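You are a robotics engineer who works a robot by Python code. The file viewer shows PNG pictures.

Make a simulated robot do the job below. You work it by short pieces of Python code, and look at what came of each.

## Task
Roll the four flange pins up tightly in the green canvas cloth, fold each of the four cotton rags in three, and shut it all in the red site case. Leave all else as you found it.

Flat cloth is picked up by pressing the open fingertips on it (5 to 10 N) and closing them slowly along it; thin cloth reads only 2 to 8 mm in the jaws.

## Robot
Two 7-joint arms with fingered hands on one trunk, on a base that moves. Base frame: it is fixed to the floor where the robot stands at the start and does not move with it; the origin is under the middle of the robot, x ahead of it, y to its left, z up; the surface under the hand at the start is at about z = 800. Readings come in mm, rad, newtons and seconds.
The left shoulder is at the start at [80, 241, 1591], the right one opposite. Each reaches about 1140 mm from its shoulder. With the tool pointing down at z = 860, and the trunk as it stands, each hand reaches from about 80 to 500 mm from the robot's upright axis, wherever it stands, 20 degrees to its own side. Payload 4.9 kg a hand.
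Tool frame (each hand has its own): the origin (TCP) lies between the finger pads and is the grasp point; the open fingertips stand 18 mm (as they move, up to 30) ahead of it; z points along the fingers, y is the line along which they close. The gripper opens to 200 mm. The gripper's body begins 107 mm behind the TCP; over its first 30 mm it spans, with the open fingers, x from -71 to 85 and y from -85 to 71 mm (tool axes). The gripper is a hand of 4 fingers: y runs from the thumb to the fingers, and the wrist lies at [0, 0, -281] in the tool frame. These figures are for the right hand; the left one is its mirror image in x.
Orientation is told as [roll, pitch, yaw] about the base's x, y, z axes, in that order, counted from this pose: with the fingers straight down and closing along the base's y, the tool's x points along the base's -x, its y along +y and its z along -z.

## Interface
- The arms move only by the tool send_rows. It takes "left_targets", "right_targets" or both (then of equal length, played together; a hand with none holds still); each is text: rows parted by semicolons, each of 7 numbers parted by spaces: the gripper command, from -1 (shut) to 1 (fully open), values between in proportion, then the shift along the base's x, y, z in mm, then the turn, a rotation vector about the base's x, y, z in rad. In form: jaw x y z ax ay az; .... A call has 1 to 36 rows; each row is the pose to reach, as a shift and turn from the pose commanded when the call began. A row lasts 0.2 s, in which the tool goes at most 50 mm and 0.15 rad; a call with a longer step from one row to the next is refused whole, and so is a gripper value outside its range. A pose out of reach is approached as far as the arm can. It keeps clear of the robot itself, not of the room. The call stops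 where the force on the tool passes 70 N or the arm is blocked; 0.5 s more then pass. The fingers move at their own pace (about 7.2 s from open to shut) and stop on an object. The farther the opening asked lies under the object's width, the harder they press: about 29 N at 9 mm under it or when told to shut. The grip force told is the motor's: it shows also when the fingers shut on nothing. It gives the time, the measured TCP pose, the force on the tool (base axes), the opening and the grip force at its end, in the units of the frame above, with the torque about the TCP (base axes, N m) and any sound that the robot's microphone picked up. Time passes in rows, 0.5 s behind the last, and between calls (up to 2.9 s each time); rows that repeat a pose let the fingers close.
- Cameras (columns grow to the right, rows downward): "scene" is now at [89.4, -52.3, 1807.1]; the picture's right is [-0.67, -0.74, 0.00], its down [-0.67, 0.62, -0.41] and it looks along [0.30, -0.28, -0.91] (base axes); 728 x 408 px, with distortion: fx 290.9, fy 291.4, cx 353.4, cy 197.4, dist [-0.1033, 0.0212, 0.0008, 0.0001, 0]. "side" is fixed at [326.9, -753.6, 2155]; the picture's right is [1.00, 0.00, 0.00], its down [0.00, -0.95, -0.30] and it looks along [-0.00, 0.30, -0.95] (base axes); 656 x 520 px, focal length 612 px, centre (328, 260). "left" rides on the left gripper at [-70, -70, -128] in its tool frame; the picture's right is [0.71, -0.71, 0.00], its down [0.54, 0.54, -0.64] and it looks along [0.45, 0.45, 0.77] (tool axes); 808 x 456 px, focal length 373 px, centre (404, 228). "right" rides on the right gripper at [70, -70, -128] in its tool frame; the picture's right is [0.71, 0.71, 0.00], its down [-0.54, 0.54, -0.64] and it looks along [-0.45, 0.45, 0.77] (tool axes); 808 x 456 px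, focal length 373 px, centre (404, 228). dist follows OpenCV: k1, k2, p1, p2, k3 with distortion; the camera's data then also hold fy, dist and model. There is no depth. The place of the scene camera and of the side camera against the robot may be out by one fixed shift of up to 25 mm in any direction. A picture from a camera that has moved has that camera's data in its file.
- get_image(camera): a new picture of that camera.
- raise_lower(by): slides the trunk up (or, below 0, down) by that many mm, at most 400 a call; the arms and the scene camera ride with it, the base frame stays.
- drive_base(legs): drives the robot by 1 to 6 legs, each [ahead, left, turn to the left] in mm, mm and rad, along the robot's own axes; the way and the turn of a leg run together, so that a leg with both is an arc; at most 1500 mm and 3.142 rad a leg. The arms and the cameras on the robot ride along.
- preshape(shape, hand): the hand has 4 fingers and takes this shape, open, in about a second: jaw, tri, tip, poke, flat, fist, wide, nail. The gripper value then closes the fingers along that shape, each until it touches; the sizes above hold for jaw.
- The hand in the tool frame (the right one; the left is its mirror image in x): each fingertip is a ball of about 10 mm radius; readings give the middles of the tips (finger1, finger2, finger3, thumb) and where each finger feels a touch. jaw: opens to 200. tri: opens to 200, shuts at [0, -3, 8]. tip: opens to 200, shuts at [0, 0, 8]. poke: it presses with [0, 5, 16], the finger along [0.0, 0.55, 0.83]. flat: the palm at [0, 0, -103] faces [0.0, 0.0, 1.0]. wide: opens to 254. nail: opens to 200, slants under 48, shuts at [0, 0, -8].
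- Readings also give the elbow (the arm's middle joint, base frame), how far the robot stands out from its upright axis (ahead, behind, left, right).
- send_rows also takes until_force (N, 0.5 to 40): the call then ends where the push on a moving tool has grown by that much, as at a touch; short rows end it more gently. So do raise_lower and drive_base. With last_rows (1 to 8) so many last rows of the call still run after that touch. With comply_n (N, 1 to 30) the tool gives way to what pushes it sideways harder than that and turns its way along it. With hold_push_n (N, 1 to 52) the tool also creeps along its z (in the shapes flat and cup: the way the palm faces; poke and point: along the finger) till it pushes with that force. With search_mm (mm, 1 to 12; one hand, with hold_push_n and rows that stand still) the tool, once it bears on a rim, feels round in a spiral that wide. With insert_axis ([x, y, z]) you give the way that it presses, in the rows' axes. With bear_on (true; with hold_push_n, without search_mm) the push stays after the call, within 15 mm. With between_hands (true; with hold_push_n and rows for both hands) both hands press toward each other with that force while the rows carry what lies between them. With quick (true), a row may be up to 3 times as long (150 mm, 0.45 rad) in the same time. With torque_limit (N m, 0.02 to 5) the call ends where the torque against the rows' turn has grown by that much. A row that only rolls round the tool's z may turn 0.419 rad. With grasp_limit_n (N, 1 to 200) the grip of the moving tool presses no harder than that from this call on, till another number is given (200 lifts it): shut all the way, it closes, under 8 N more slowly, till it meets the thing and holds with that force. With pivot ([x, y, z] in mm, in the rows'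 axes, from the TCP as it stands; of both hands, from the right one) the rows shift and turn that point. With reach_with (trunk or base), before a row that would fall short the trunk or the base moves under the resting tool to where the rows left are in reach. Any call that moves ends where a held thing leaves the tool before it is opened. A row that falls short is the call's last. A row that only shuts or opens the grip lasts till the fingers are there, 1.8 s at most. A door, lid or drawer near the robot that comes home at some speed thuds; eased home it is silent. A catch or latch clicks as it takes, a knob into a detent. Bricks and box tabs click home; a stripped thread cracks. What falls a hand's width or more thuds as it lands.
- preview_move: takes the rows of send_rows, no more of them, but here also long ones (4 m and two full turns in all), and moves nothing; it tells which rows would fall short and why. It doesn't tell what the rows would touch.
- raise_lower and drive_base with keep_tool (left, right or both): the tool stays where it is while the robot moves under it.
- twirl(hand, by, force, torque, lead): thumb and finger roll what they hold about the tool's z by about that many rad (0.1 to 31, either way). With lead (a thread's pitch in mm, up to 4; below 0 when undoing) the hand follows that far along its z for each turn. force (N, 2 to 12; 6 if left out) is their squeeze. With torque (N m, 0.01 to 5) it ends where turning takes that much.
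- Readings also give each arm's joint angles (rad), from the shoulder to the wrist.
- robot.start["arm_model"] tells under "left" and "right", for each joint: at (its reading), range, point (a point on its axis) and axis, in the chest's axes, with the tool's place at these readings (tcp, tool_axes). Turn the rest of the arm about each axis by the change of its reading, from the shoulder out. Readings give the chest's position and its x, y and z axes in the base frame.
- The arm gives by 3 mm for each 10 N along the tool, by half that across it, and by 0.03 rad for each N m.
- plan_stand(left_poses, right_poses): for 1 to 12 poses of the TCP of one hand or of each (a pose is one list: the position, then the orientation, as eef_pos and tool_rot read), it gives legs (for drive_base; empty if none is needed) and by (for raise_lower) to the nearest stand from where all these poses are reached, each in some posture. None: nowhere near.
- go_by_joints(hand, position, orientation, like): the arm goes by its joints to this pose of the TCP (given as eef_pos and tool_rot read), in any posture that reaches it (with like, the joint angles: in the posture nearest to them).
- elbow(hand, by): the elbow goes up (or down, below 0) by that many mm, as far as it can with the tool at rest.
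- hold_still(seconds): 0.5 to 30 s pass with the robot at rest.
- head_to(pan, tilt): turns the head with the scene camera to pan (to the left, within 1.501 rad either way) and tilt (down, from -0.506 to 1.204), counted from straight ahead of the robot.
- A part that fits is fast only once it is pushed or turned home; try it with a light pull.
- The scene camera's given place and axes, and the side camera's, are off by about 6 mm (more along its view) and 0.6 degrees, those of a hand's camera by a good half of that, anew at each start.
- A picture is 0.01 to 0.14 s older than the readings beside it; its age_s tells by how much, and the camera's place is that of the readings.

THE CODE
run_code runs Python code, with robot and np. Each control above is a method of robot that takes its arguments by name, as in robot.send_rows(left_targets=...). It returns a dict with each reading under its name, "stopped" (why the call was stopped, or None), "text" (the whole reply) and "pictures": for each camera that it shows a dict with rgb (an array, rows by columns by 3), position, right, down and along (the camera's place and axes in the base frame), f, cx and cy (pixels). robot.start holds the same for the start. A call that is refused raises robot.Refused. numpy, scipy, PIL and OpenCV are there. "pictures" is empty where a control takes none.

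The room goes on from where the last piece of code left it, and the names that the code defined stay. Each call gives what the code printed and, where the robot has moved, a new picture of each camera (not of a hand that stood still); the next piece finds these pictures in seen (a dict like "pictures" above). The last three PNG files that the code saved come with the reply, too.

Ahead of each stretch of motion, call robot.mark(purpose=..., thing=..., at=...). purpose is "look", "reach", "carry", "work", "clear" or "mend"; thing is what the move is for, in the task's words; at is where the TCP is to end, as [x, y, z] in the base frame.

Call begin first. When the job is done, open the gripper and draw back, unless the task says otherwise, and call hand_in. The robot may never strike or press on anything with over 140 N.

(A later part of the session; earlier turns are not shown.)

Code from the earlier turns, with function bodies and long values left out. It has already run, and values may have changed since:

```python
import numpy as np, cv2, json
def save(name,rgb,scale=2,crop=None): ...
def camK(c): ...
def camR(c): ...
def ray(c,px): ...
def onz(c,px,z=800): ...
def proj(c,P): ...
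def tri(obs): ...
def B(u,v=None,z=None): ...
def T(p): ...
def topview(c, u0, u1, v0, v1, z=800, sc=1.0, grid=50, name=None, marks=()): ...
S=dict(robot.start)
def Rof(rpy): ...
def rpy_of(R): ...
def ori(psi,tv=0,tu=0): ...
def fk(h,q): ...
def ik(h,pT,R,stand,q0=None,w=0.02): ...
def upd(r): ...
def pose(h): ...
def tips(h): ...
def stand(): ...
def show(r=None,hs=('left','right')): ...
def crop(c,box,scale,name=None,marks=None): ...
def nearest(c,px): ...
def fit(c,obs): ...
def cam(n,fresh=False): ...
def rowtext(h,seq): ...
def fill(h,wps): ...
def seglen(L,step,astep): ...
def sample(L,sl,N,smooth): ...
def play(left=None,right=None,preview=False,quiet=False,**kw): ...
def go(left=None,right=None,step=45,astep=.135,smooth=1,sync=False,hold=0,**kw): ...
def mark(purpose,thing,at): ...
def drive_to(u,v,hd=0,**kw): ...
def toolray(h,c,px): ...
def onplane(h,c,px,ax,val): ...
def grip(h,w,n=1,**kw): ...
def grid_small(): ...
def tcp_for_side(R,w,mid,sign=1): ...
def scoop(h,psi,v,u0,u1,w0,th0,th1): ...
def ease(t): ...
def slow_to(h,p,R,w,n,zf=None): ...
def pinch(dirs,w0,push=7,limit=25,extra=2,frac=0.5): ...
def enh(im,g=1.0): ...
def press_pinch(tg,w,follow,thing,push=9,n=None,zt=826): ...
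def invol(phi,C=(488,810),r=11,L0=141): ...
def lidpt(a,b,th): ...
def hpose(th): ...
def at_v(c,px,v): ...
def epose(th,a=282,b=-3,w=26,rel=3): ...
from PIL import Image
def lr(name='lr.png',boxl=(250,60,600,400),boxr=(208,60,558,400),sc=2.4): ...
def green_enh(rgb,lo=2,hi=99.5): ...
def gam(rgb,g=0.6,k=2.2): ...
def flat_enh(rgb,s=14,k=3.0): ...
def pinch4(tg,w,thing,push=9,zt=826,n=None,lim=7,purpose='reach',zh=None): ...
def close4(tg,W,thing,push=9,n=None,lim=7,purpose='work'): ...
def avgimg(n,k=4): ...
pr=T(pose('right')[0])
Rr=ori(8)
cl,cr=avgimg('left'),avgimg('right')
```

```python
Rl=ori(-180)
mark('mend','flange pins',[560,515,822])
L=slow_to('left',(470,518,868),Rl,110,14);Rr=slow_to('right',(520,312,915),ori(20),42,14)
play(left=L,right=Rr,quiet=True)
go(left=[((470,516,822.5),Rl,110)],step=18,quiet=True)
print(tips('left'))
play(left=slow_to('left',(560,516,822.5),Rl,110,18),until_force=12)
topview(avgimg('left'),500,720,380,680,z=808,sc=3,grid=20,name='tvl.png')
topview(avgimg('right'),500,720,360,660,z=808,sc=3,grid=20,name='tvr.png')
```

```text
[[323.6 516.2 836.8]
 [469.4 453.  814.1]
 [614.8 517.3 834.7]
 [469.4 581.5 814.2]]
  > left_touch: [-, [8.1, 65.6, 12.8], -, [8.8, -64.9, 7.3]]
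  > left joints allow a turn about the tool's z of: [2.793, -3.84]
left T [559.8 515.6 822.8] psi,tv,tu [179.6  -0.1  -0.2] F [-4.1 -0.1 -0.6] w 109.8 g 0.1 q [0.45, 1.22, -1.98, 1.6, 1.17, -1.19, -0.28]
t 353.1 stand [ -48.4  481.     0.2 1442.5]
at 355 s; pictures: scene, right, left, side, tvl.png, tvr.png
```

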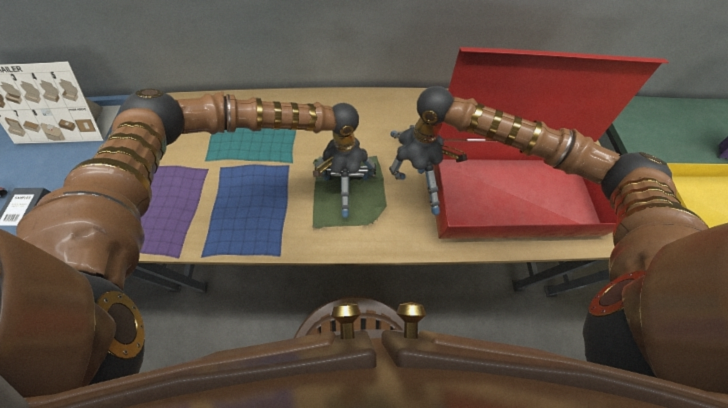

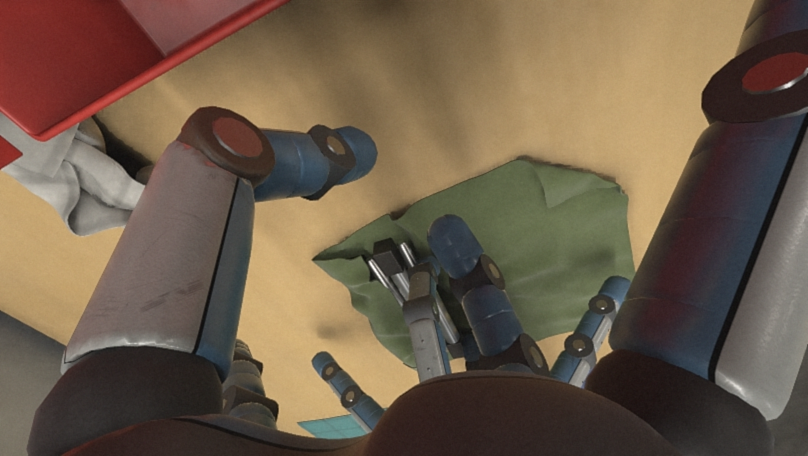

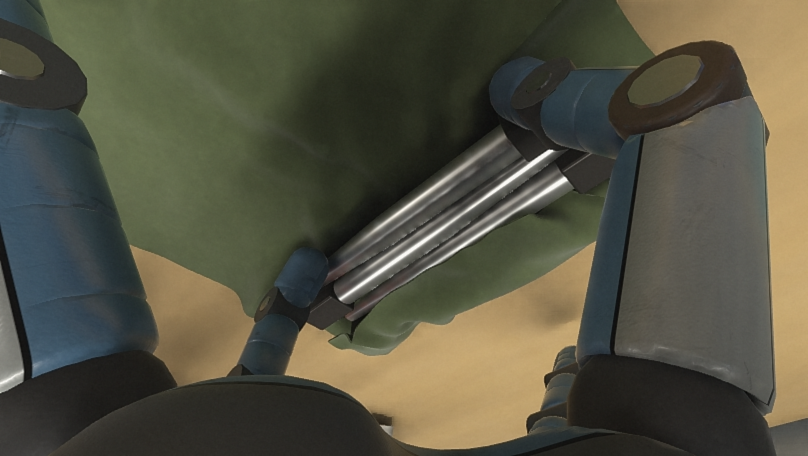

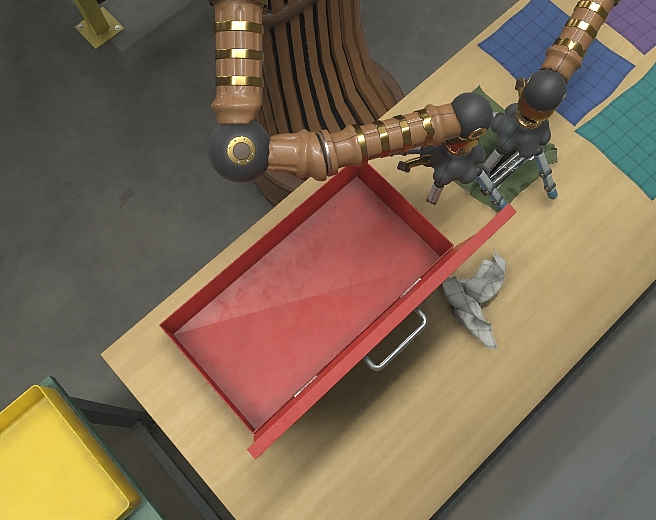

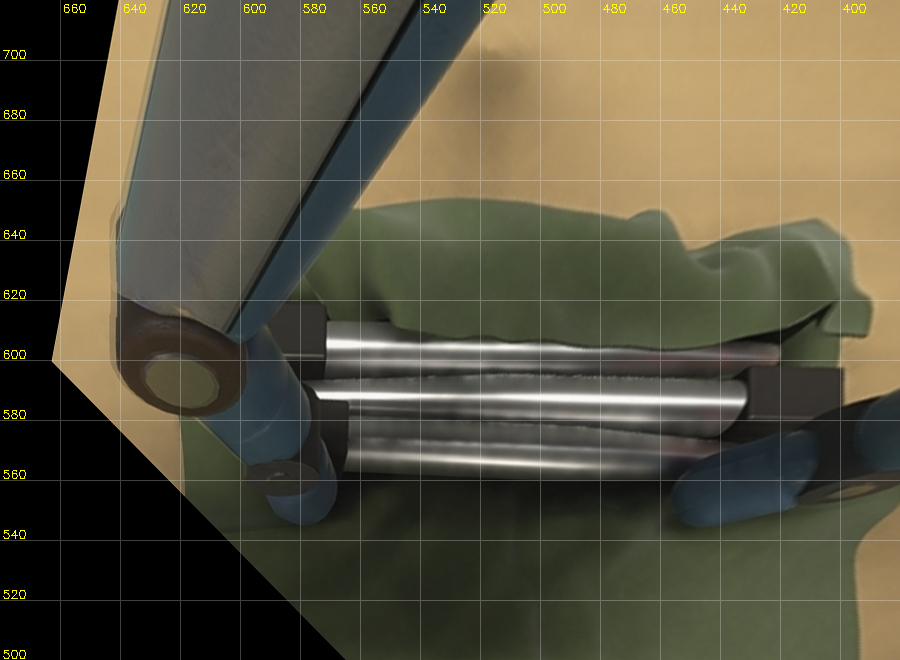

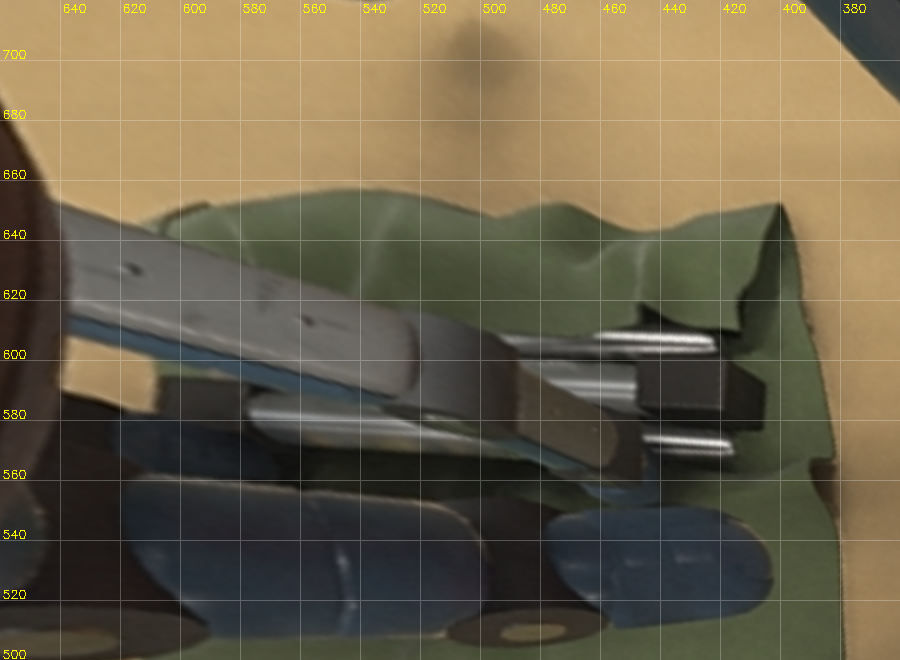

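```python
mark('mend','green canvas cloth',[620,500,838])
Rl=ori(-180)
rows=slow_to('left',(555,514,852),Rl,46,5)
play(left=rows+[(np.array([555+65*ease((i+1)/8),514-14*ease((i+1)/8),852+10*np.sin(np.pi*(i+1)/8)]),Rl,46) for i in range(8)],quiet=True)
print(S['left_width'])
topview(avgimg('left'),540,720,400,640,z=820,sc=4,grid=20,name='tvl.png',marks=[(620,467),(620,533)])
topview(avgimg('right'),540,720,380,620,z=820,sc=4,grid=20,name='tvr.png',marks=[(620,467),(620,533)])
```

```text
45.4
at 358 s; pictures: scene, left, side, tvl.png, tvr.png
```

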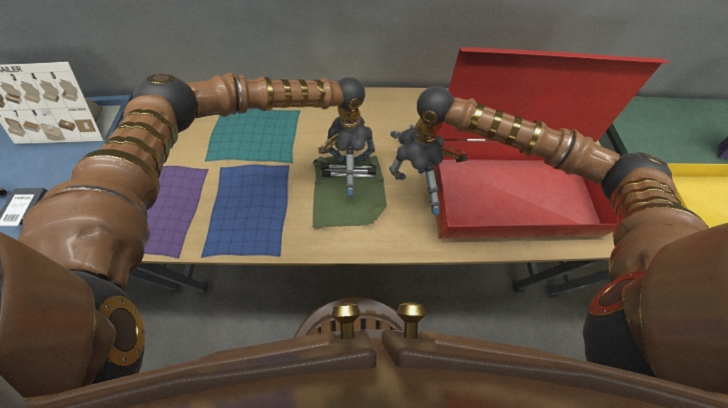

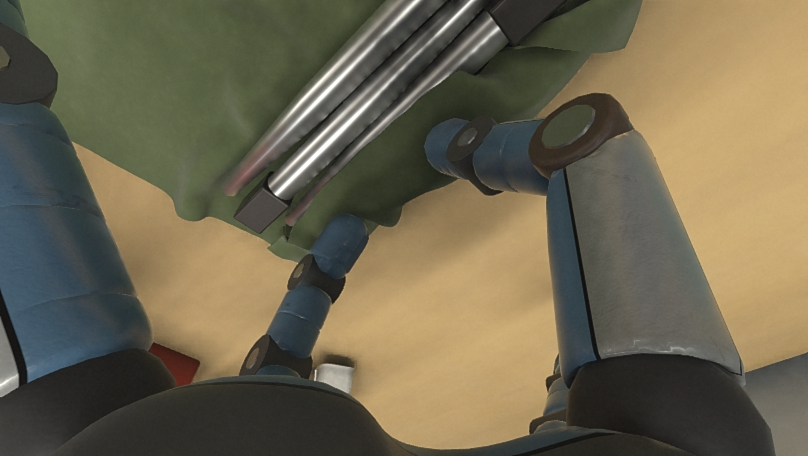

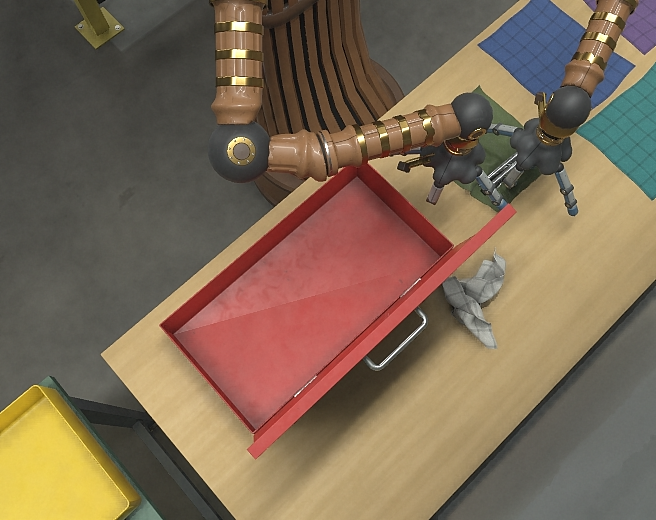

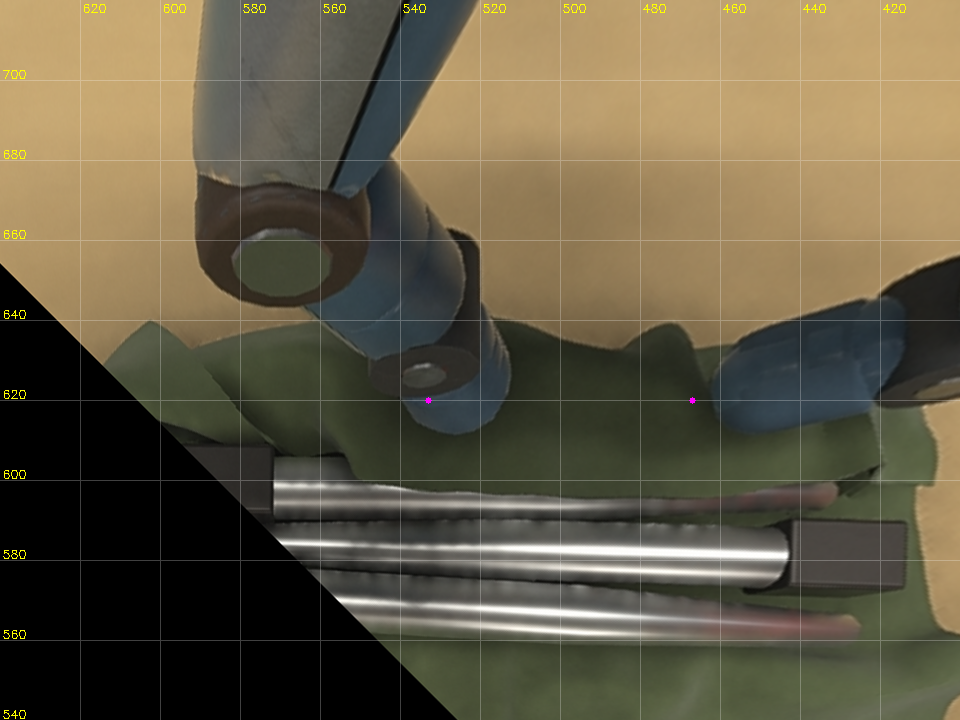

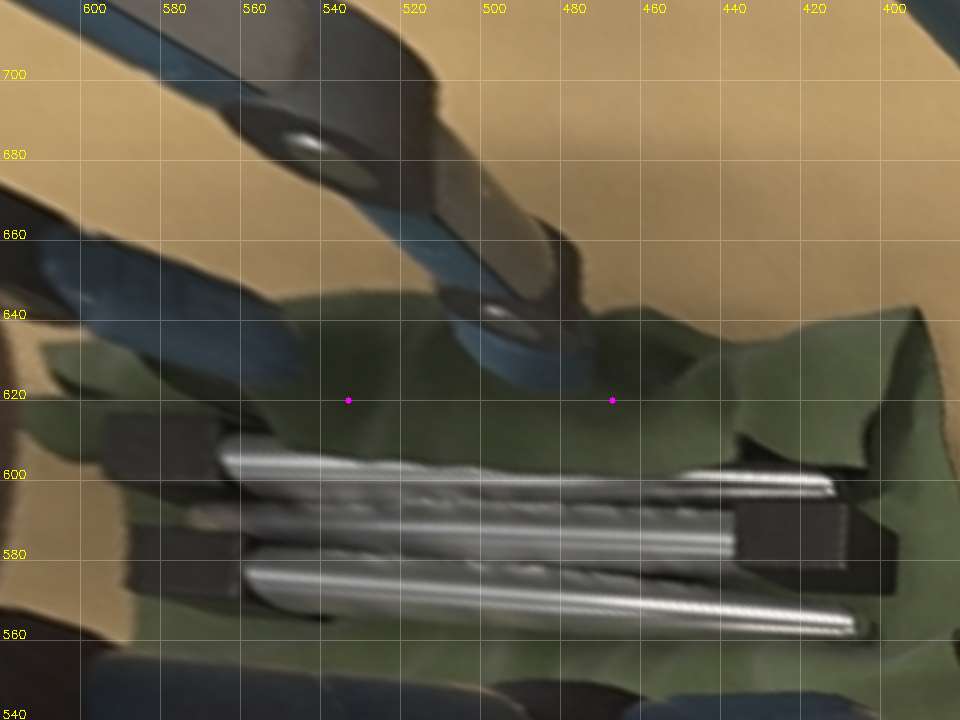

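```python
press_pinch({'left':((607,499),Rl,(0,1))},46,0,'green canvas cloth',push=9,zt=843)
pl=T(pose('left')[0])
mark('mend','green canvas cloth',[620,500,868])
go(left=[(pl+[4,0,16],Rl,0),(pl+[14,2,32],Rl,0)],step=12)
lr(boxl=(230,0,650,340),boxr=(280,150,560,377),sc=2.2) if False else None
a=cv2.resize(enh(avgimg('left')['rgb'][0:340,200:660].copy()),None,fx=2,fy=2);b=cv2.resize(enh(avgimg('right')['rgb'][180:407,280:520].copy()),(719,680))
Image.fromarray(np.hstack([a,b])).save('lr.png')
```

```text
{'left': (np.float64(836.0), np.float64(8.7))}
  > left_mean force: [-0.75, 0.88, 9.22]
  > left_touch: [-, [-2.7, 9.1, 21.6], -, -]
  > right_mean force: [1.66, 0.6, -1.33]
  > left joints allow a turn about the tool's z of: [2.618, -3.84]
left T [607.  498.2 838.1] psi,tv,tu [179.7  -0.1  -0. ] F [-1.   0.1  9.2] w 0.0 g 7.3 q [0.38, 1.23, -1.92, 1.47, 1.24, -1.21, -0.37]
t 365.0 stand [ -48.4  481.     0.2 1442.8]
left [[-116.0, -0.4, 6.4], [0.5, 8.0, 10.8], [115.7, 0.2, 5.6], [-0.3, -10.7, 9.5]]
  > left joints allow a turn about the tool's z of: [2.618, -3.84]
left T [620.9 500.7 866.9] psi,tv,tu [-179.8    0.    -0. ] F [-1.9  1.1  0.6] w 0.0 g 7.2 q [0.39, 1.26, -1.88, 1.48, 1.27, -1.24, -0.38]
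t 366.3 stand [ -48.4  481.     0.2 1442.7]
at 366 s; pictures: scene, left, side, lr.png
```

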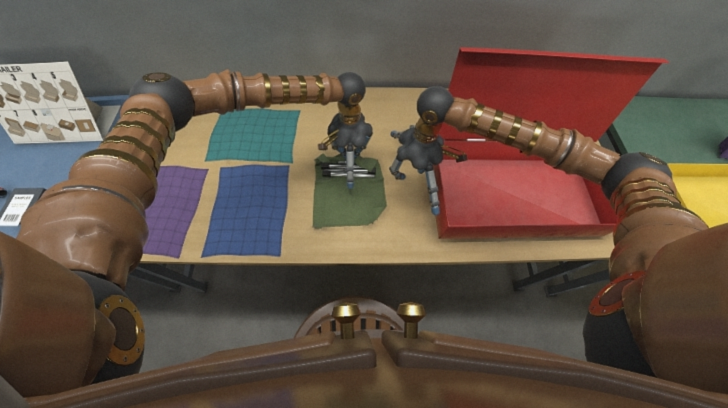

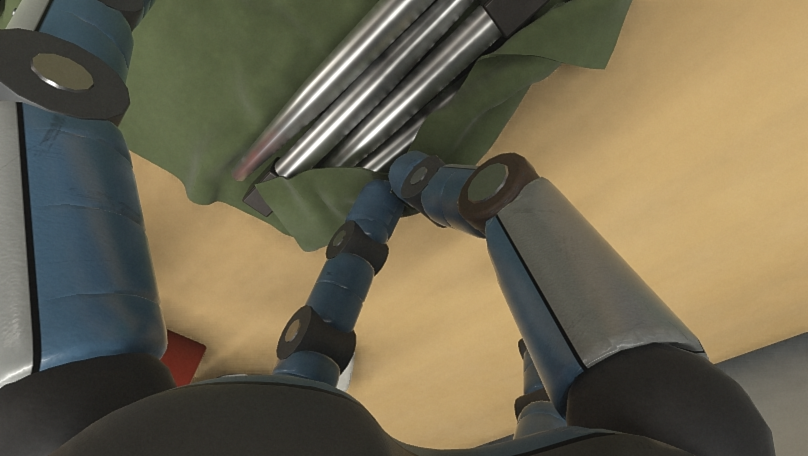

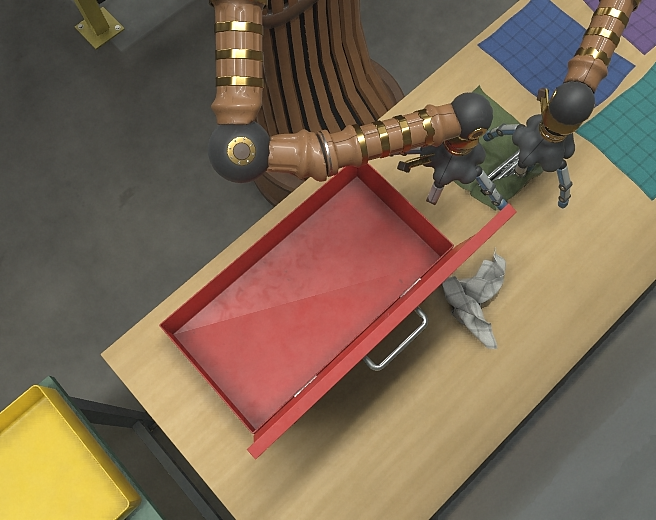

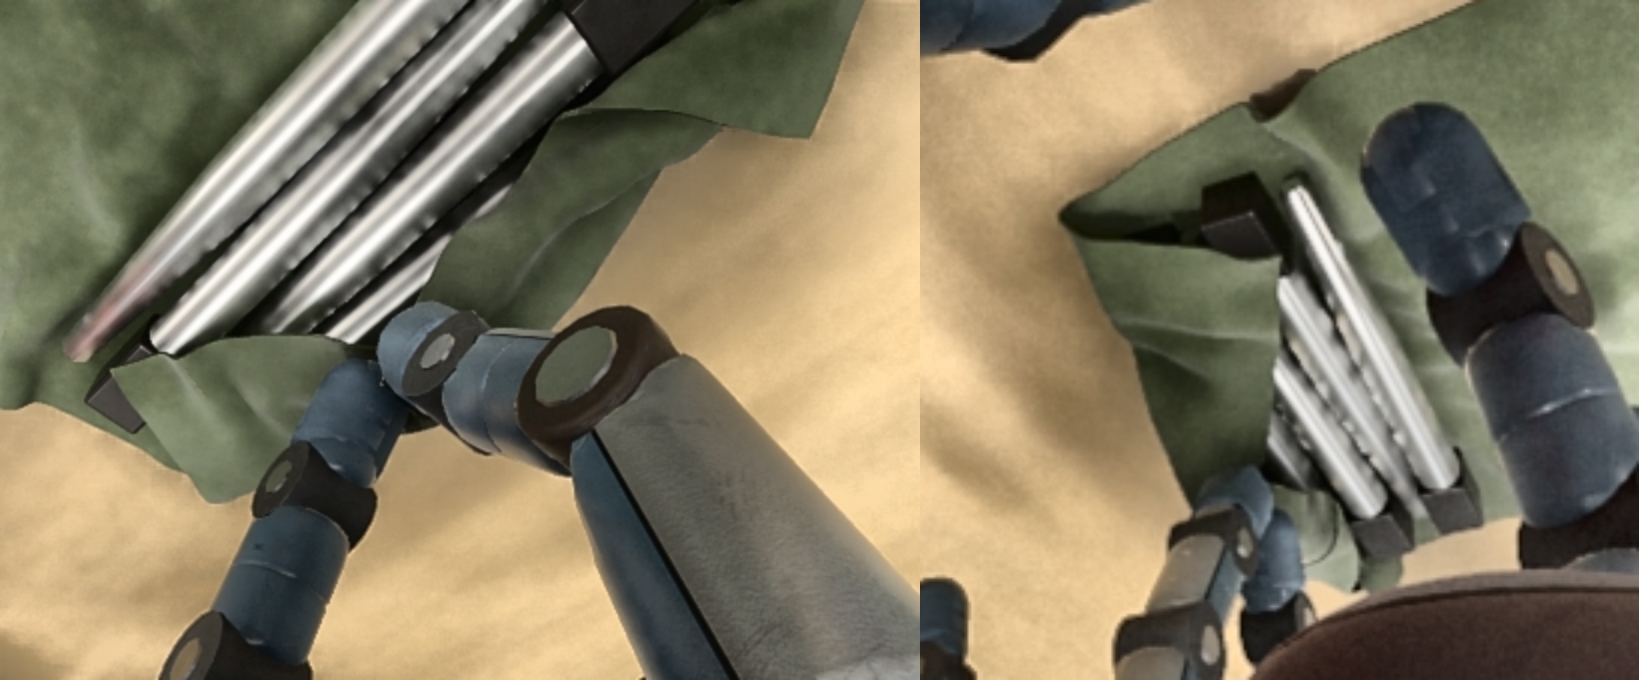

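```python
mark('mend','green canvas cloth',[704,503,826])
W=[((650,502,868),Rl,0),((682,503,850),Rl,0),((704,503,828),Rl,0)]
go(left=W,step=16,preview=True)
go(left=W,step=16)
topview(avgimg('left'),540,760,380,660,z=805,sc=3.4,grid=20,name='tvl.png')
topview(avgimg('right'),540,760,360,660,z=805,sc=3.4,grid=20,name='tvr.png')
topview(avgimg('side'),350,760,350,680,z=805,sc=2.4,grid=50,name='tv_side.png')
```

```text
every row is in reach
left fingertips at the last pose, as now bent (base frame): [[769.0, -84.0, 822.0], [843.0, -174.0, 817.0], [928.0, -253.0, 822.0], [857.0, -161.0, 818.0]]
  > left_touch: [[-115.0, -0.6, 11.7], -, -, -]
  > left joints allow a turn about the tool's z of: [2.269, -3.84]
left T [703.2 502.8 828.6] psi,tv,tu [-179.8    0.5   -0. ] F [-4.5  0.2  1.7] w 0.0 g 7.2 q [0.24, 1.2, -1.82, 1.08, 1.35, -1.2, -0.64]
t 368.5 stand [ -48.5  481.     0.2 1442.5]
at 369 s; pictures: scene, left, side, tvl.png, tvr.png, tv_side.png
```

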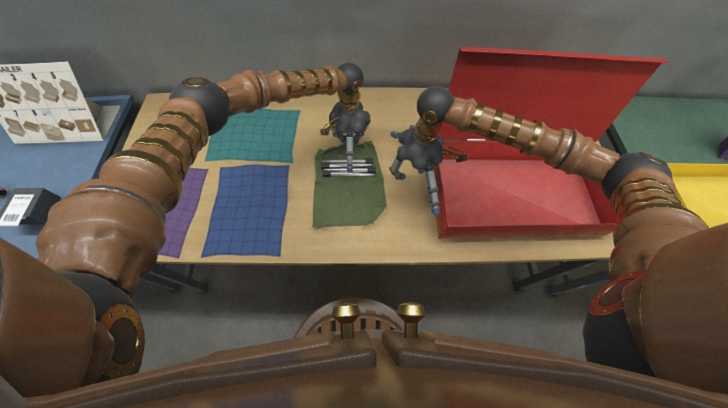

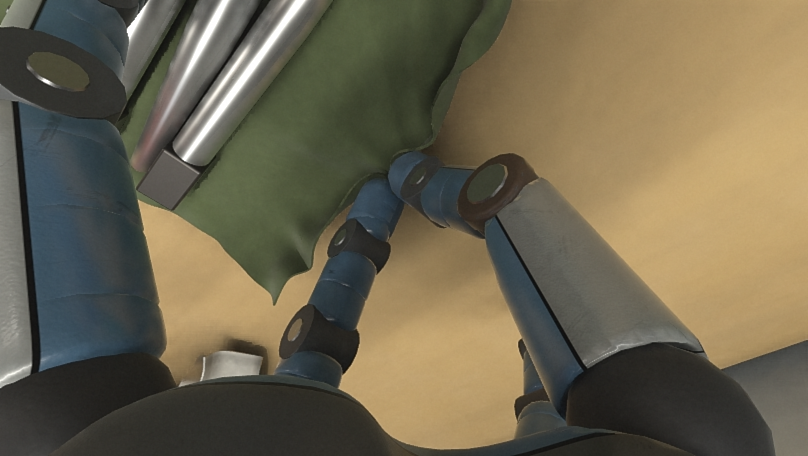

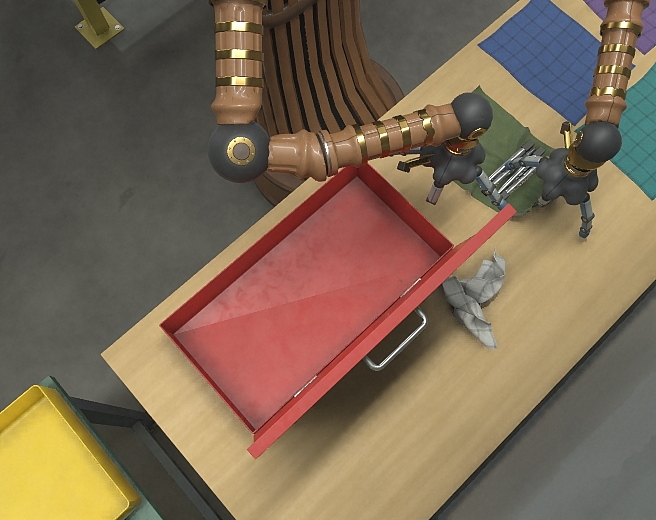

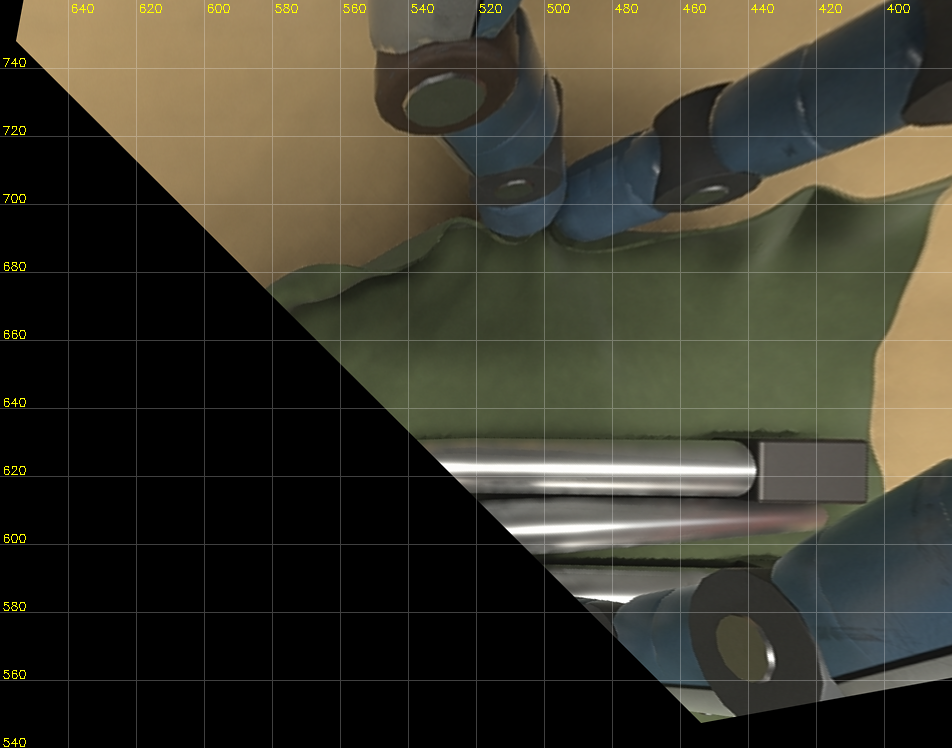

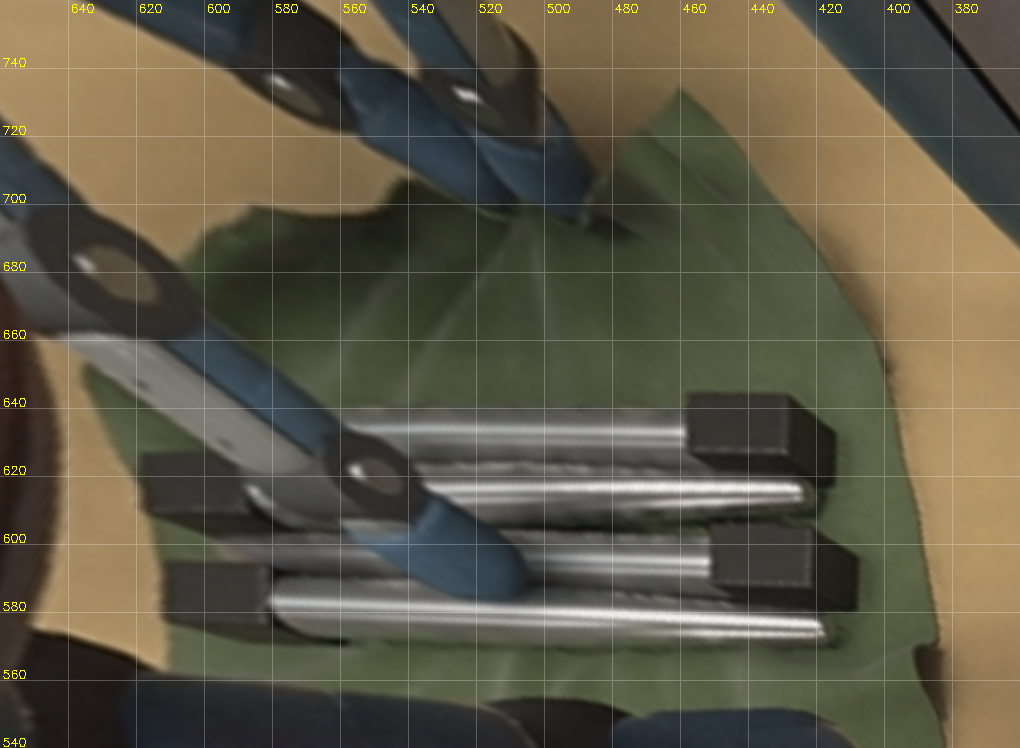

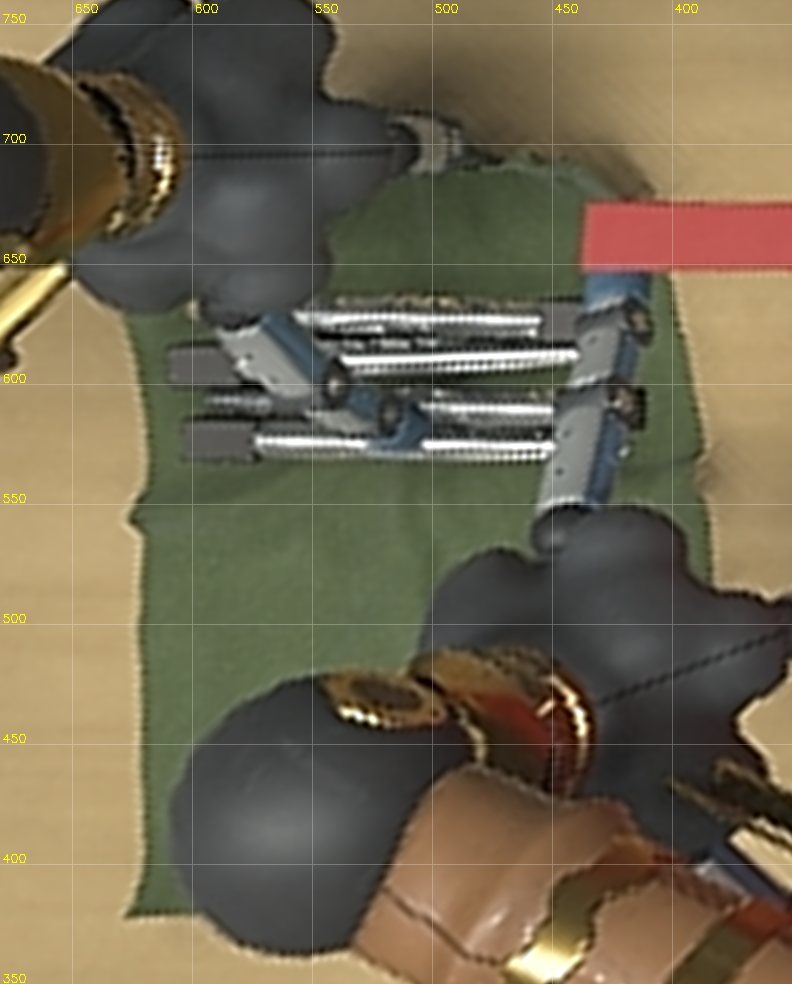

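```python
mark('clear','green canvas cloth',[680,610,885])
pl=T(pose('left')[0])
play(left=[(pl+np.array([1.0*i,0,[0,0,0,-2,-4,-6,-6,-6][i]]),Rl,50) for i in range(8)],quiet=True)
print(tips('left'))
go(left=[((708,506,862),Rl,44),((680,620,890),ori(-200),44)],right=[((520,312,915),ori(20),42),((670,400,895),ori(20),42)],step=30,sync=True)
topview(avgimg('left'),540,760,440,680,z=803,sc=3.6,grid=20,name='tvl.png')
topview(avgimg('right'),540,760,360,600,z=803,sc=3.6,grid=20,name='tvr.png')
topview(avgimg('scene'),350,760,350,680,z=803,sc=2.4,grid=50,name='tv_scene.png')
```

```text
[[564.7 504.1 834.1]
 [711.3 469.3 814.8]
 [855.6 503.1 834.7]
 [711.5 538.5 814.4]]
STOPPED: stopped in row 4 (left hand): the held thing left the tool; the commanded pose is now the measured one
  > left joints allow a turn about the tool's z of: [2.269, -3.84]
  > right joints allow a turn about the tool's z of: [4.189, -2.269]
  > stopped in row 4 (left hand): the held thing left the tool; the commanded pose is now the measured one
left T [703.8 520.8 863.5] psi,tv,tu [177.4   0.   -0.1] F [-1.4  0.4  1.4] w 44.1 g 0.0 q [0.31, 1.26, -1.83, 1.19, 1.36, -1.22, -0.66]
right T [540.4 323.9 912.4] psi,tv,tu [20.  -0.   0.3] F [ 0.1 -0.5 -1.8] w 40.7 g 0.1 q [0.85, 1.1, -1.79, 1.9, 1.06, -1.53, -0.81]
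t 372.3 stand [ -48.4  481.     0.2 1441.5]
at 372 s; pictures: scene, right, left, side, tvl.png, tvr.png, tv_scene.png
```

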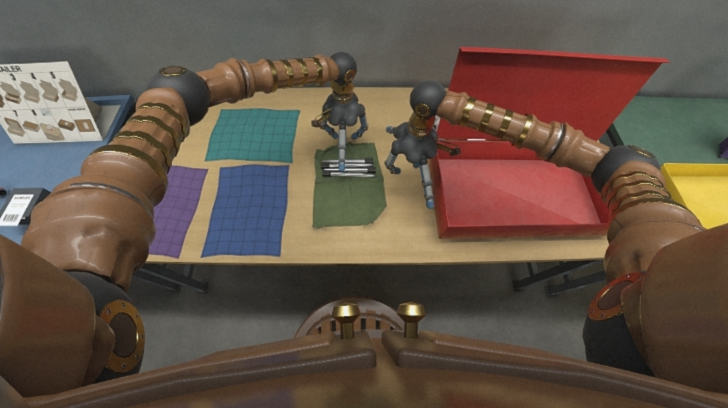

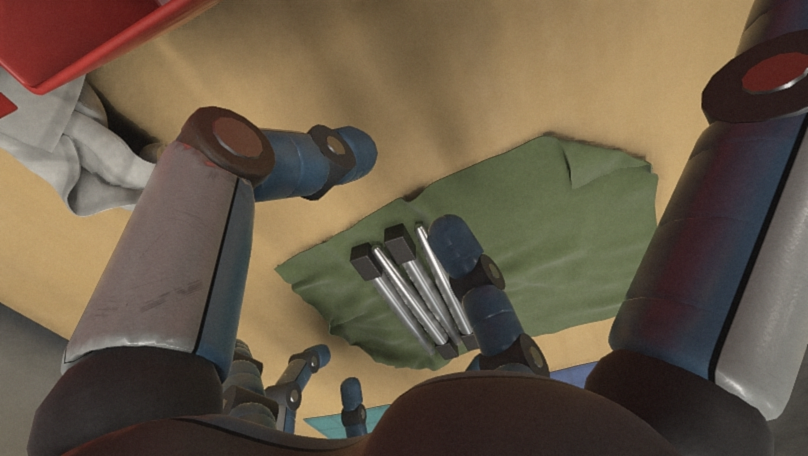

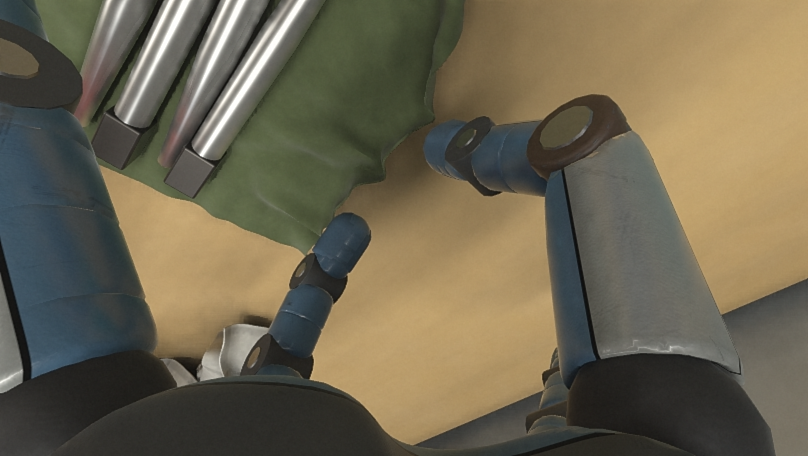

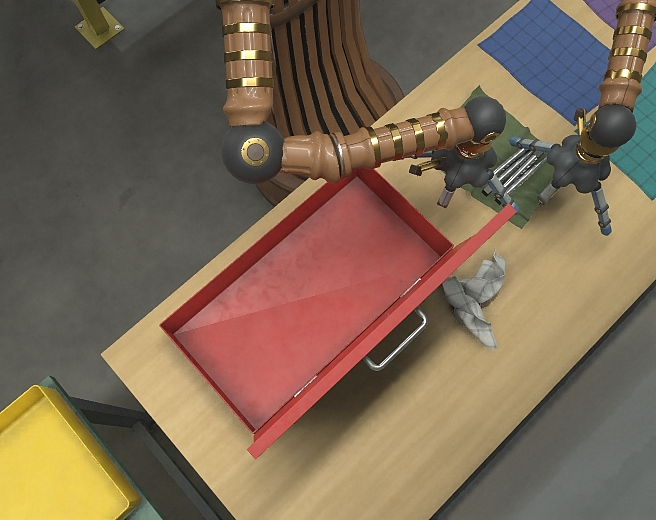

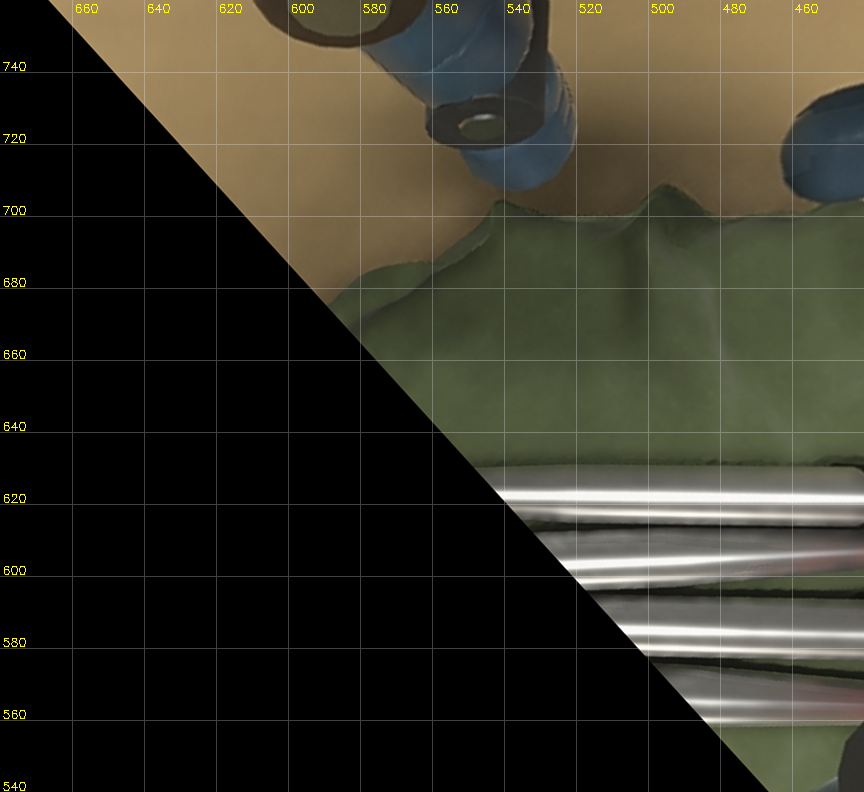

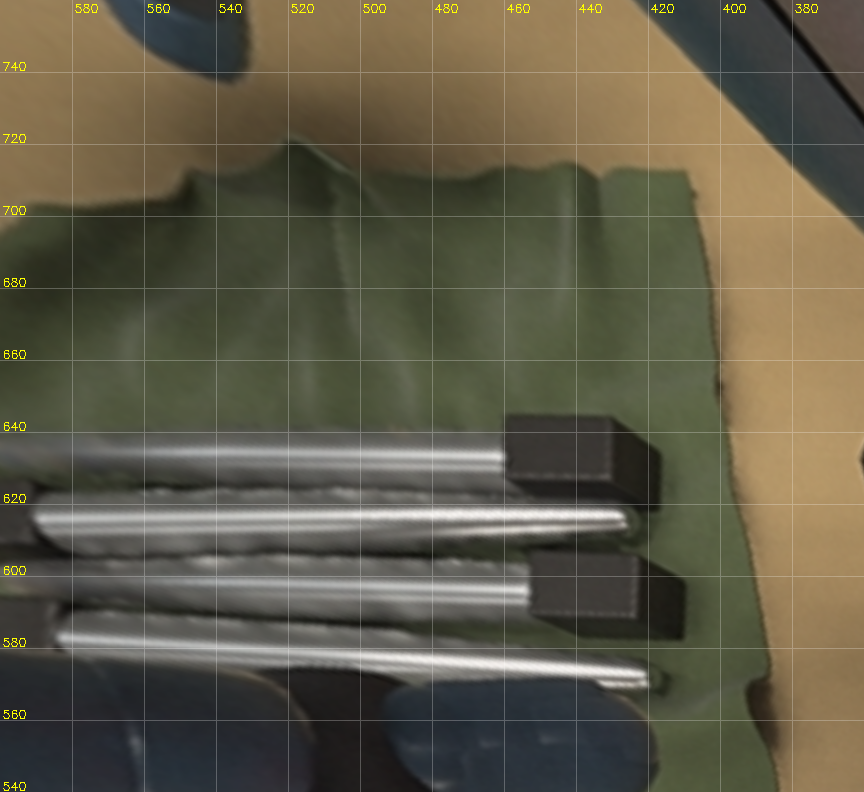

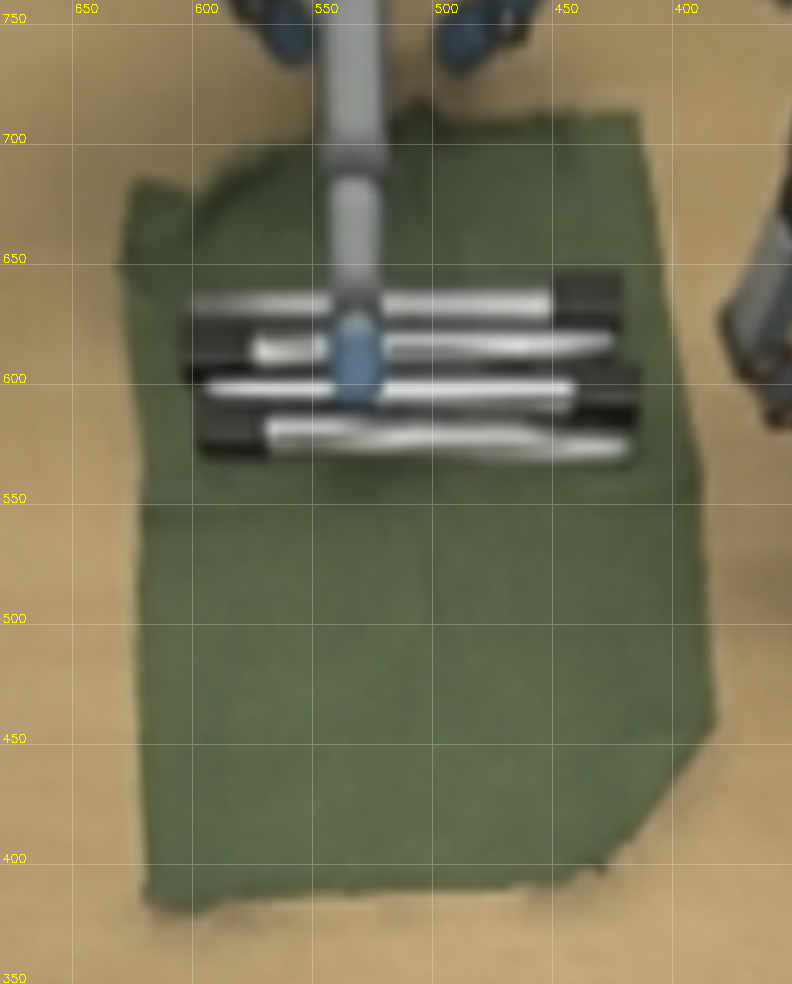

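```python
mark('reach','green canvas cloth',[669,586,820])
go(left=[((672,596,872),ori(-195),44)],right=[((640,378,900),ori(20),42)],step=30,quiet=True)
topview(avgimg('left'),580,740,480,660,z=803,sc=5,grid=20,name='tvl.png')
a=cv2.resize(enh(avgimg('left')['rgb'][40:300,200:520].copy()),None,fx=3,fy=3,interpolation=cv2.INTER_CUBIC);Image.fromarray(a).save('a.png')
```

```text
at 374 s; pictures: scene, right, left, side, tvl.png, a.png
```

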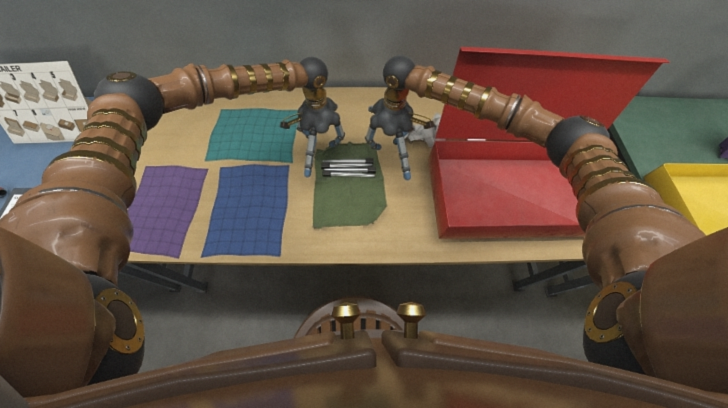

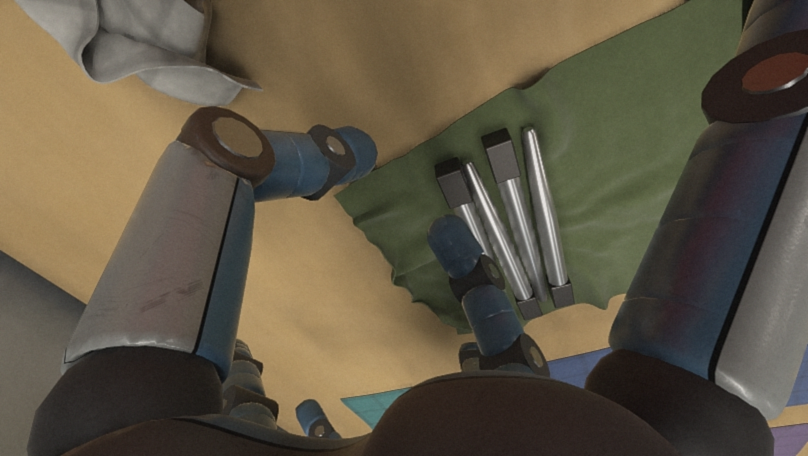

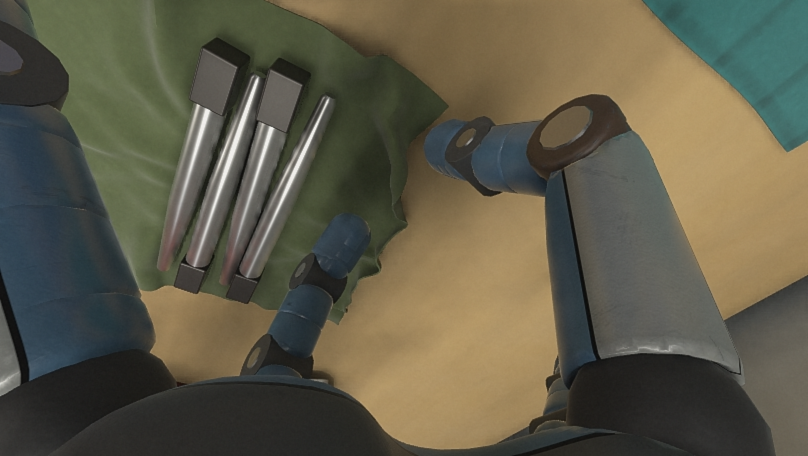

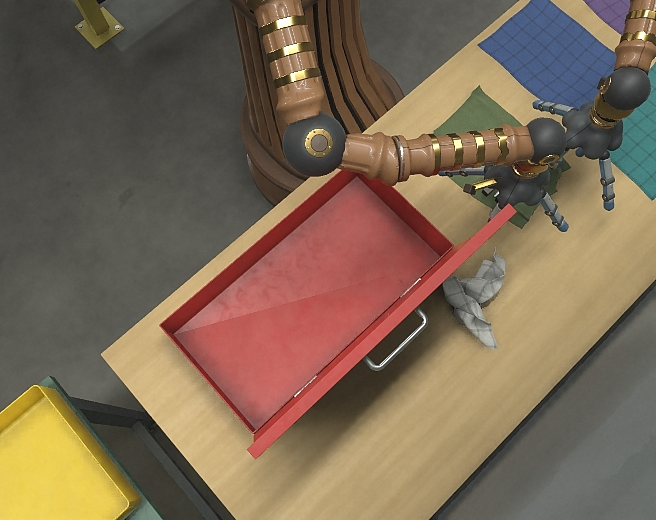

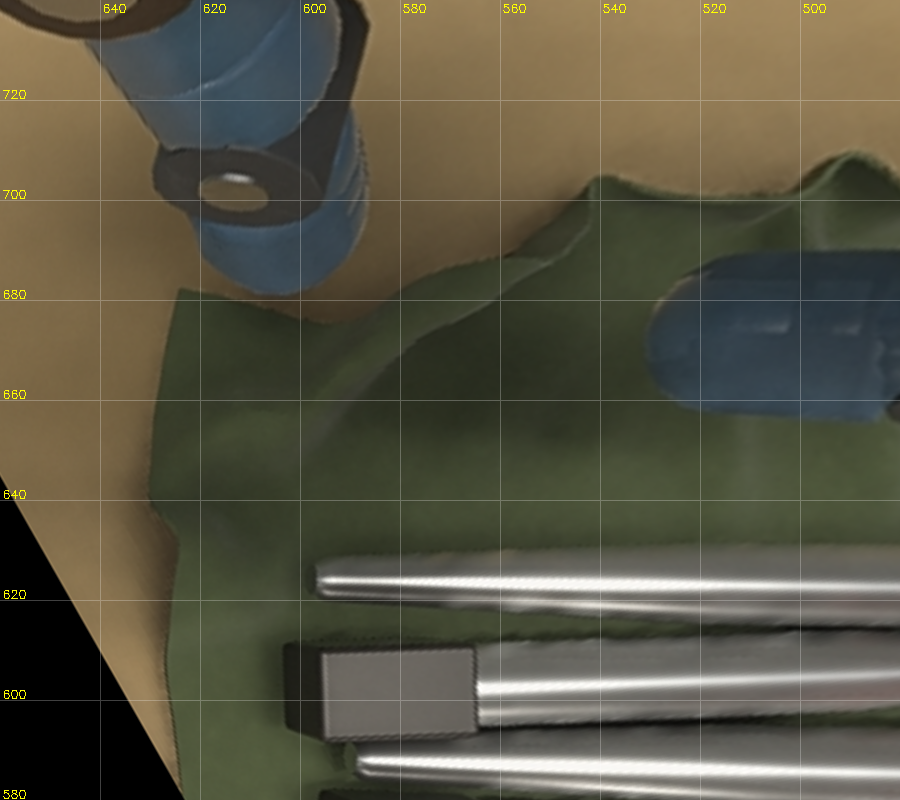

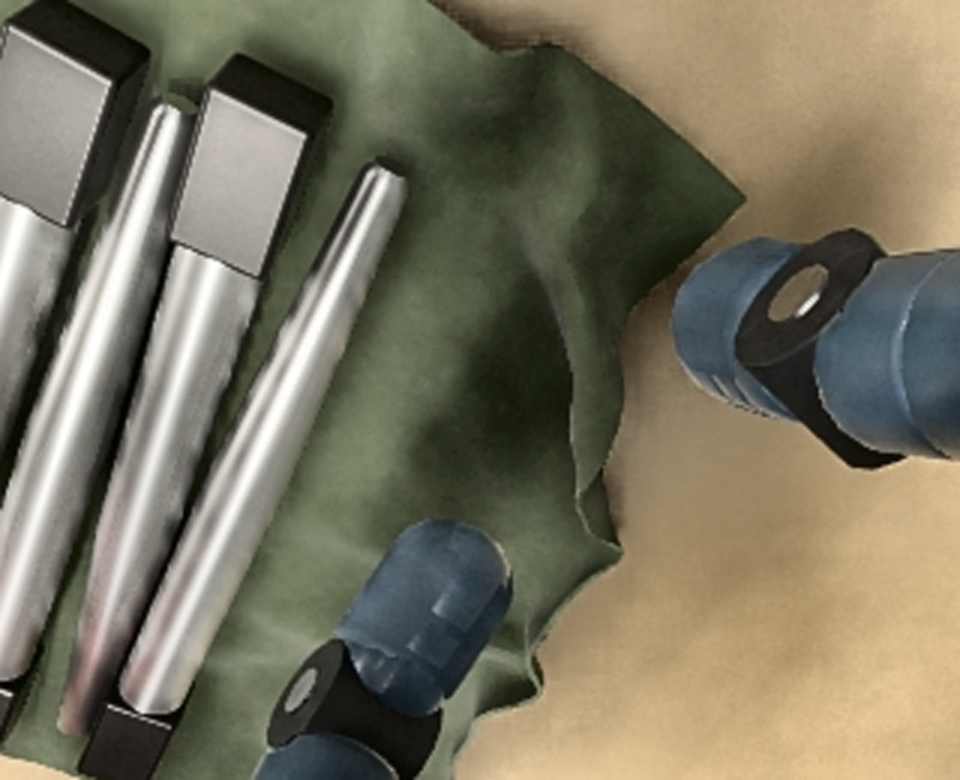

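```python
Rl=ori(-192)
press_pinch({'left':((669.5,587),Rl,(0,-1))},38,3,'green canvas cloth',zt=830)
pl=T(pose('left')[0])
Rl2=ori(-195,0,-18);Rr=ori(20)
mark('reach','green canvas cloth',[692,448,820])
go(left=[(pl+[4,6,18],Rl,0),(pl+[12,22,30],Rl2,0)],right=[((660,395,885),Rr,42),((688,430,862),Rr,42)],step=16,quiet=True)
show(hs=('left',));print(tips('left'))
topview(avgimg('right'),600,780,360,560,z=803,sc=4.5,grid=20,name='tvr.png')
a=cv2.resize(enh(avgimg('left')['rgb'][0:340,150:560].copy()),None,fx=2.4,fy=2.4,interpolation=cv2.INTER_CUBIC);Image.fromarray(a).save('a.png')
```

```text
{'left': (np.float64(819.7), np.float64(4.5))}
  > left_mean force: [0.15, 2.78, 8.86]
  > right_mean force: [-0.23, 0.62, -1.56]
  > left joints allow a turn about the tool's z of: [2.094, -4.189]
left T [670.2 586.  820.4] psi,tv,tu [168.5  -0.1   0.3] F [-1.9  2.1  8.9] w 0.0 g 7.2 q [0.45, 1.23, -1.92, 1.31, 1.3, -1.16, -0.8]
t 381.9 stand [ -48.4  481.     0.2 1441.7]
left [[-115.6, 0.2, 7.7], [0.5, 9.9, 9.1], [124.2, 0.2, 2.9], [0.0, -9.1, 9.1]]
left T [681.2 606.5 846.1] psi,tv,tu [165.   -0.2 -18.5] F [-2.1 -3.2 -2.1] w 0.0 g 7.1 q [0.66, 1.17, -1.82, 1.35, 1.47, -1.04, -1.15]
t 384.6 stand [ -48.4  481.     0.2 1441.2]
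[[569.6 632.2 828.9]
 [677.3 593.9 841. ]
 [801.2 575.1 854.1]
 [684.1 611.6 834.7]]
at 385 s; pictures: scene, right, left, side, tvr.png, a.png
```

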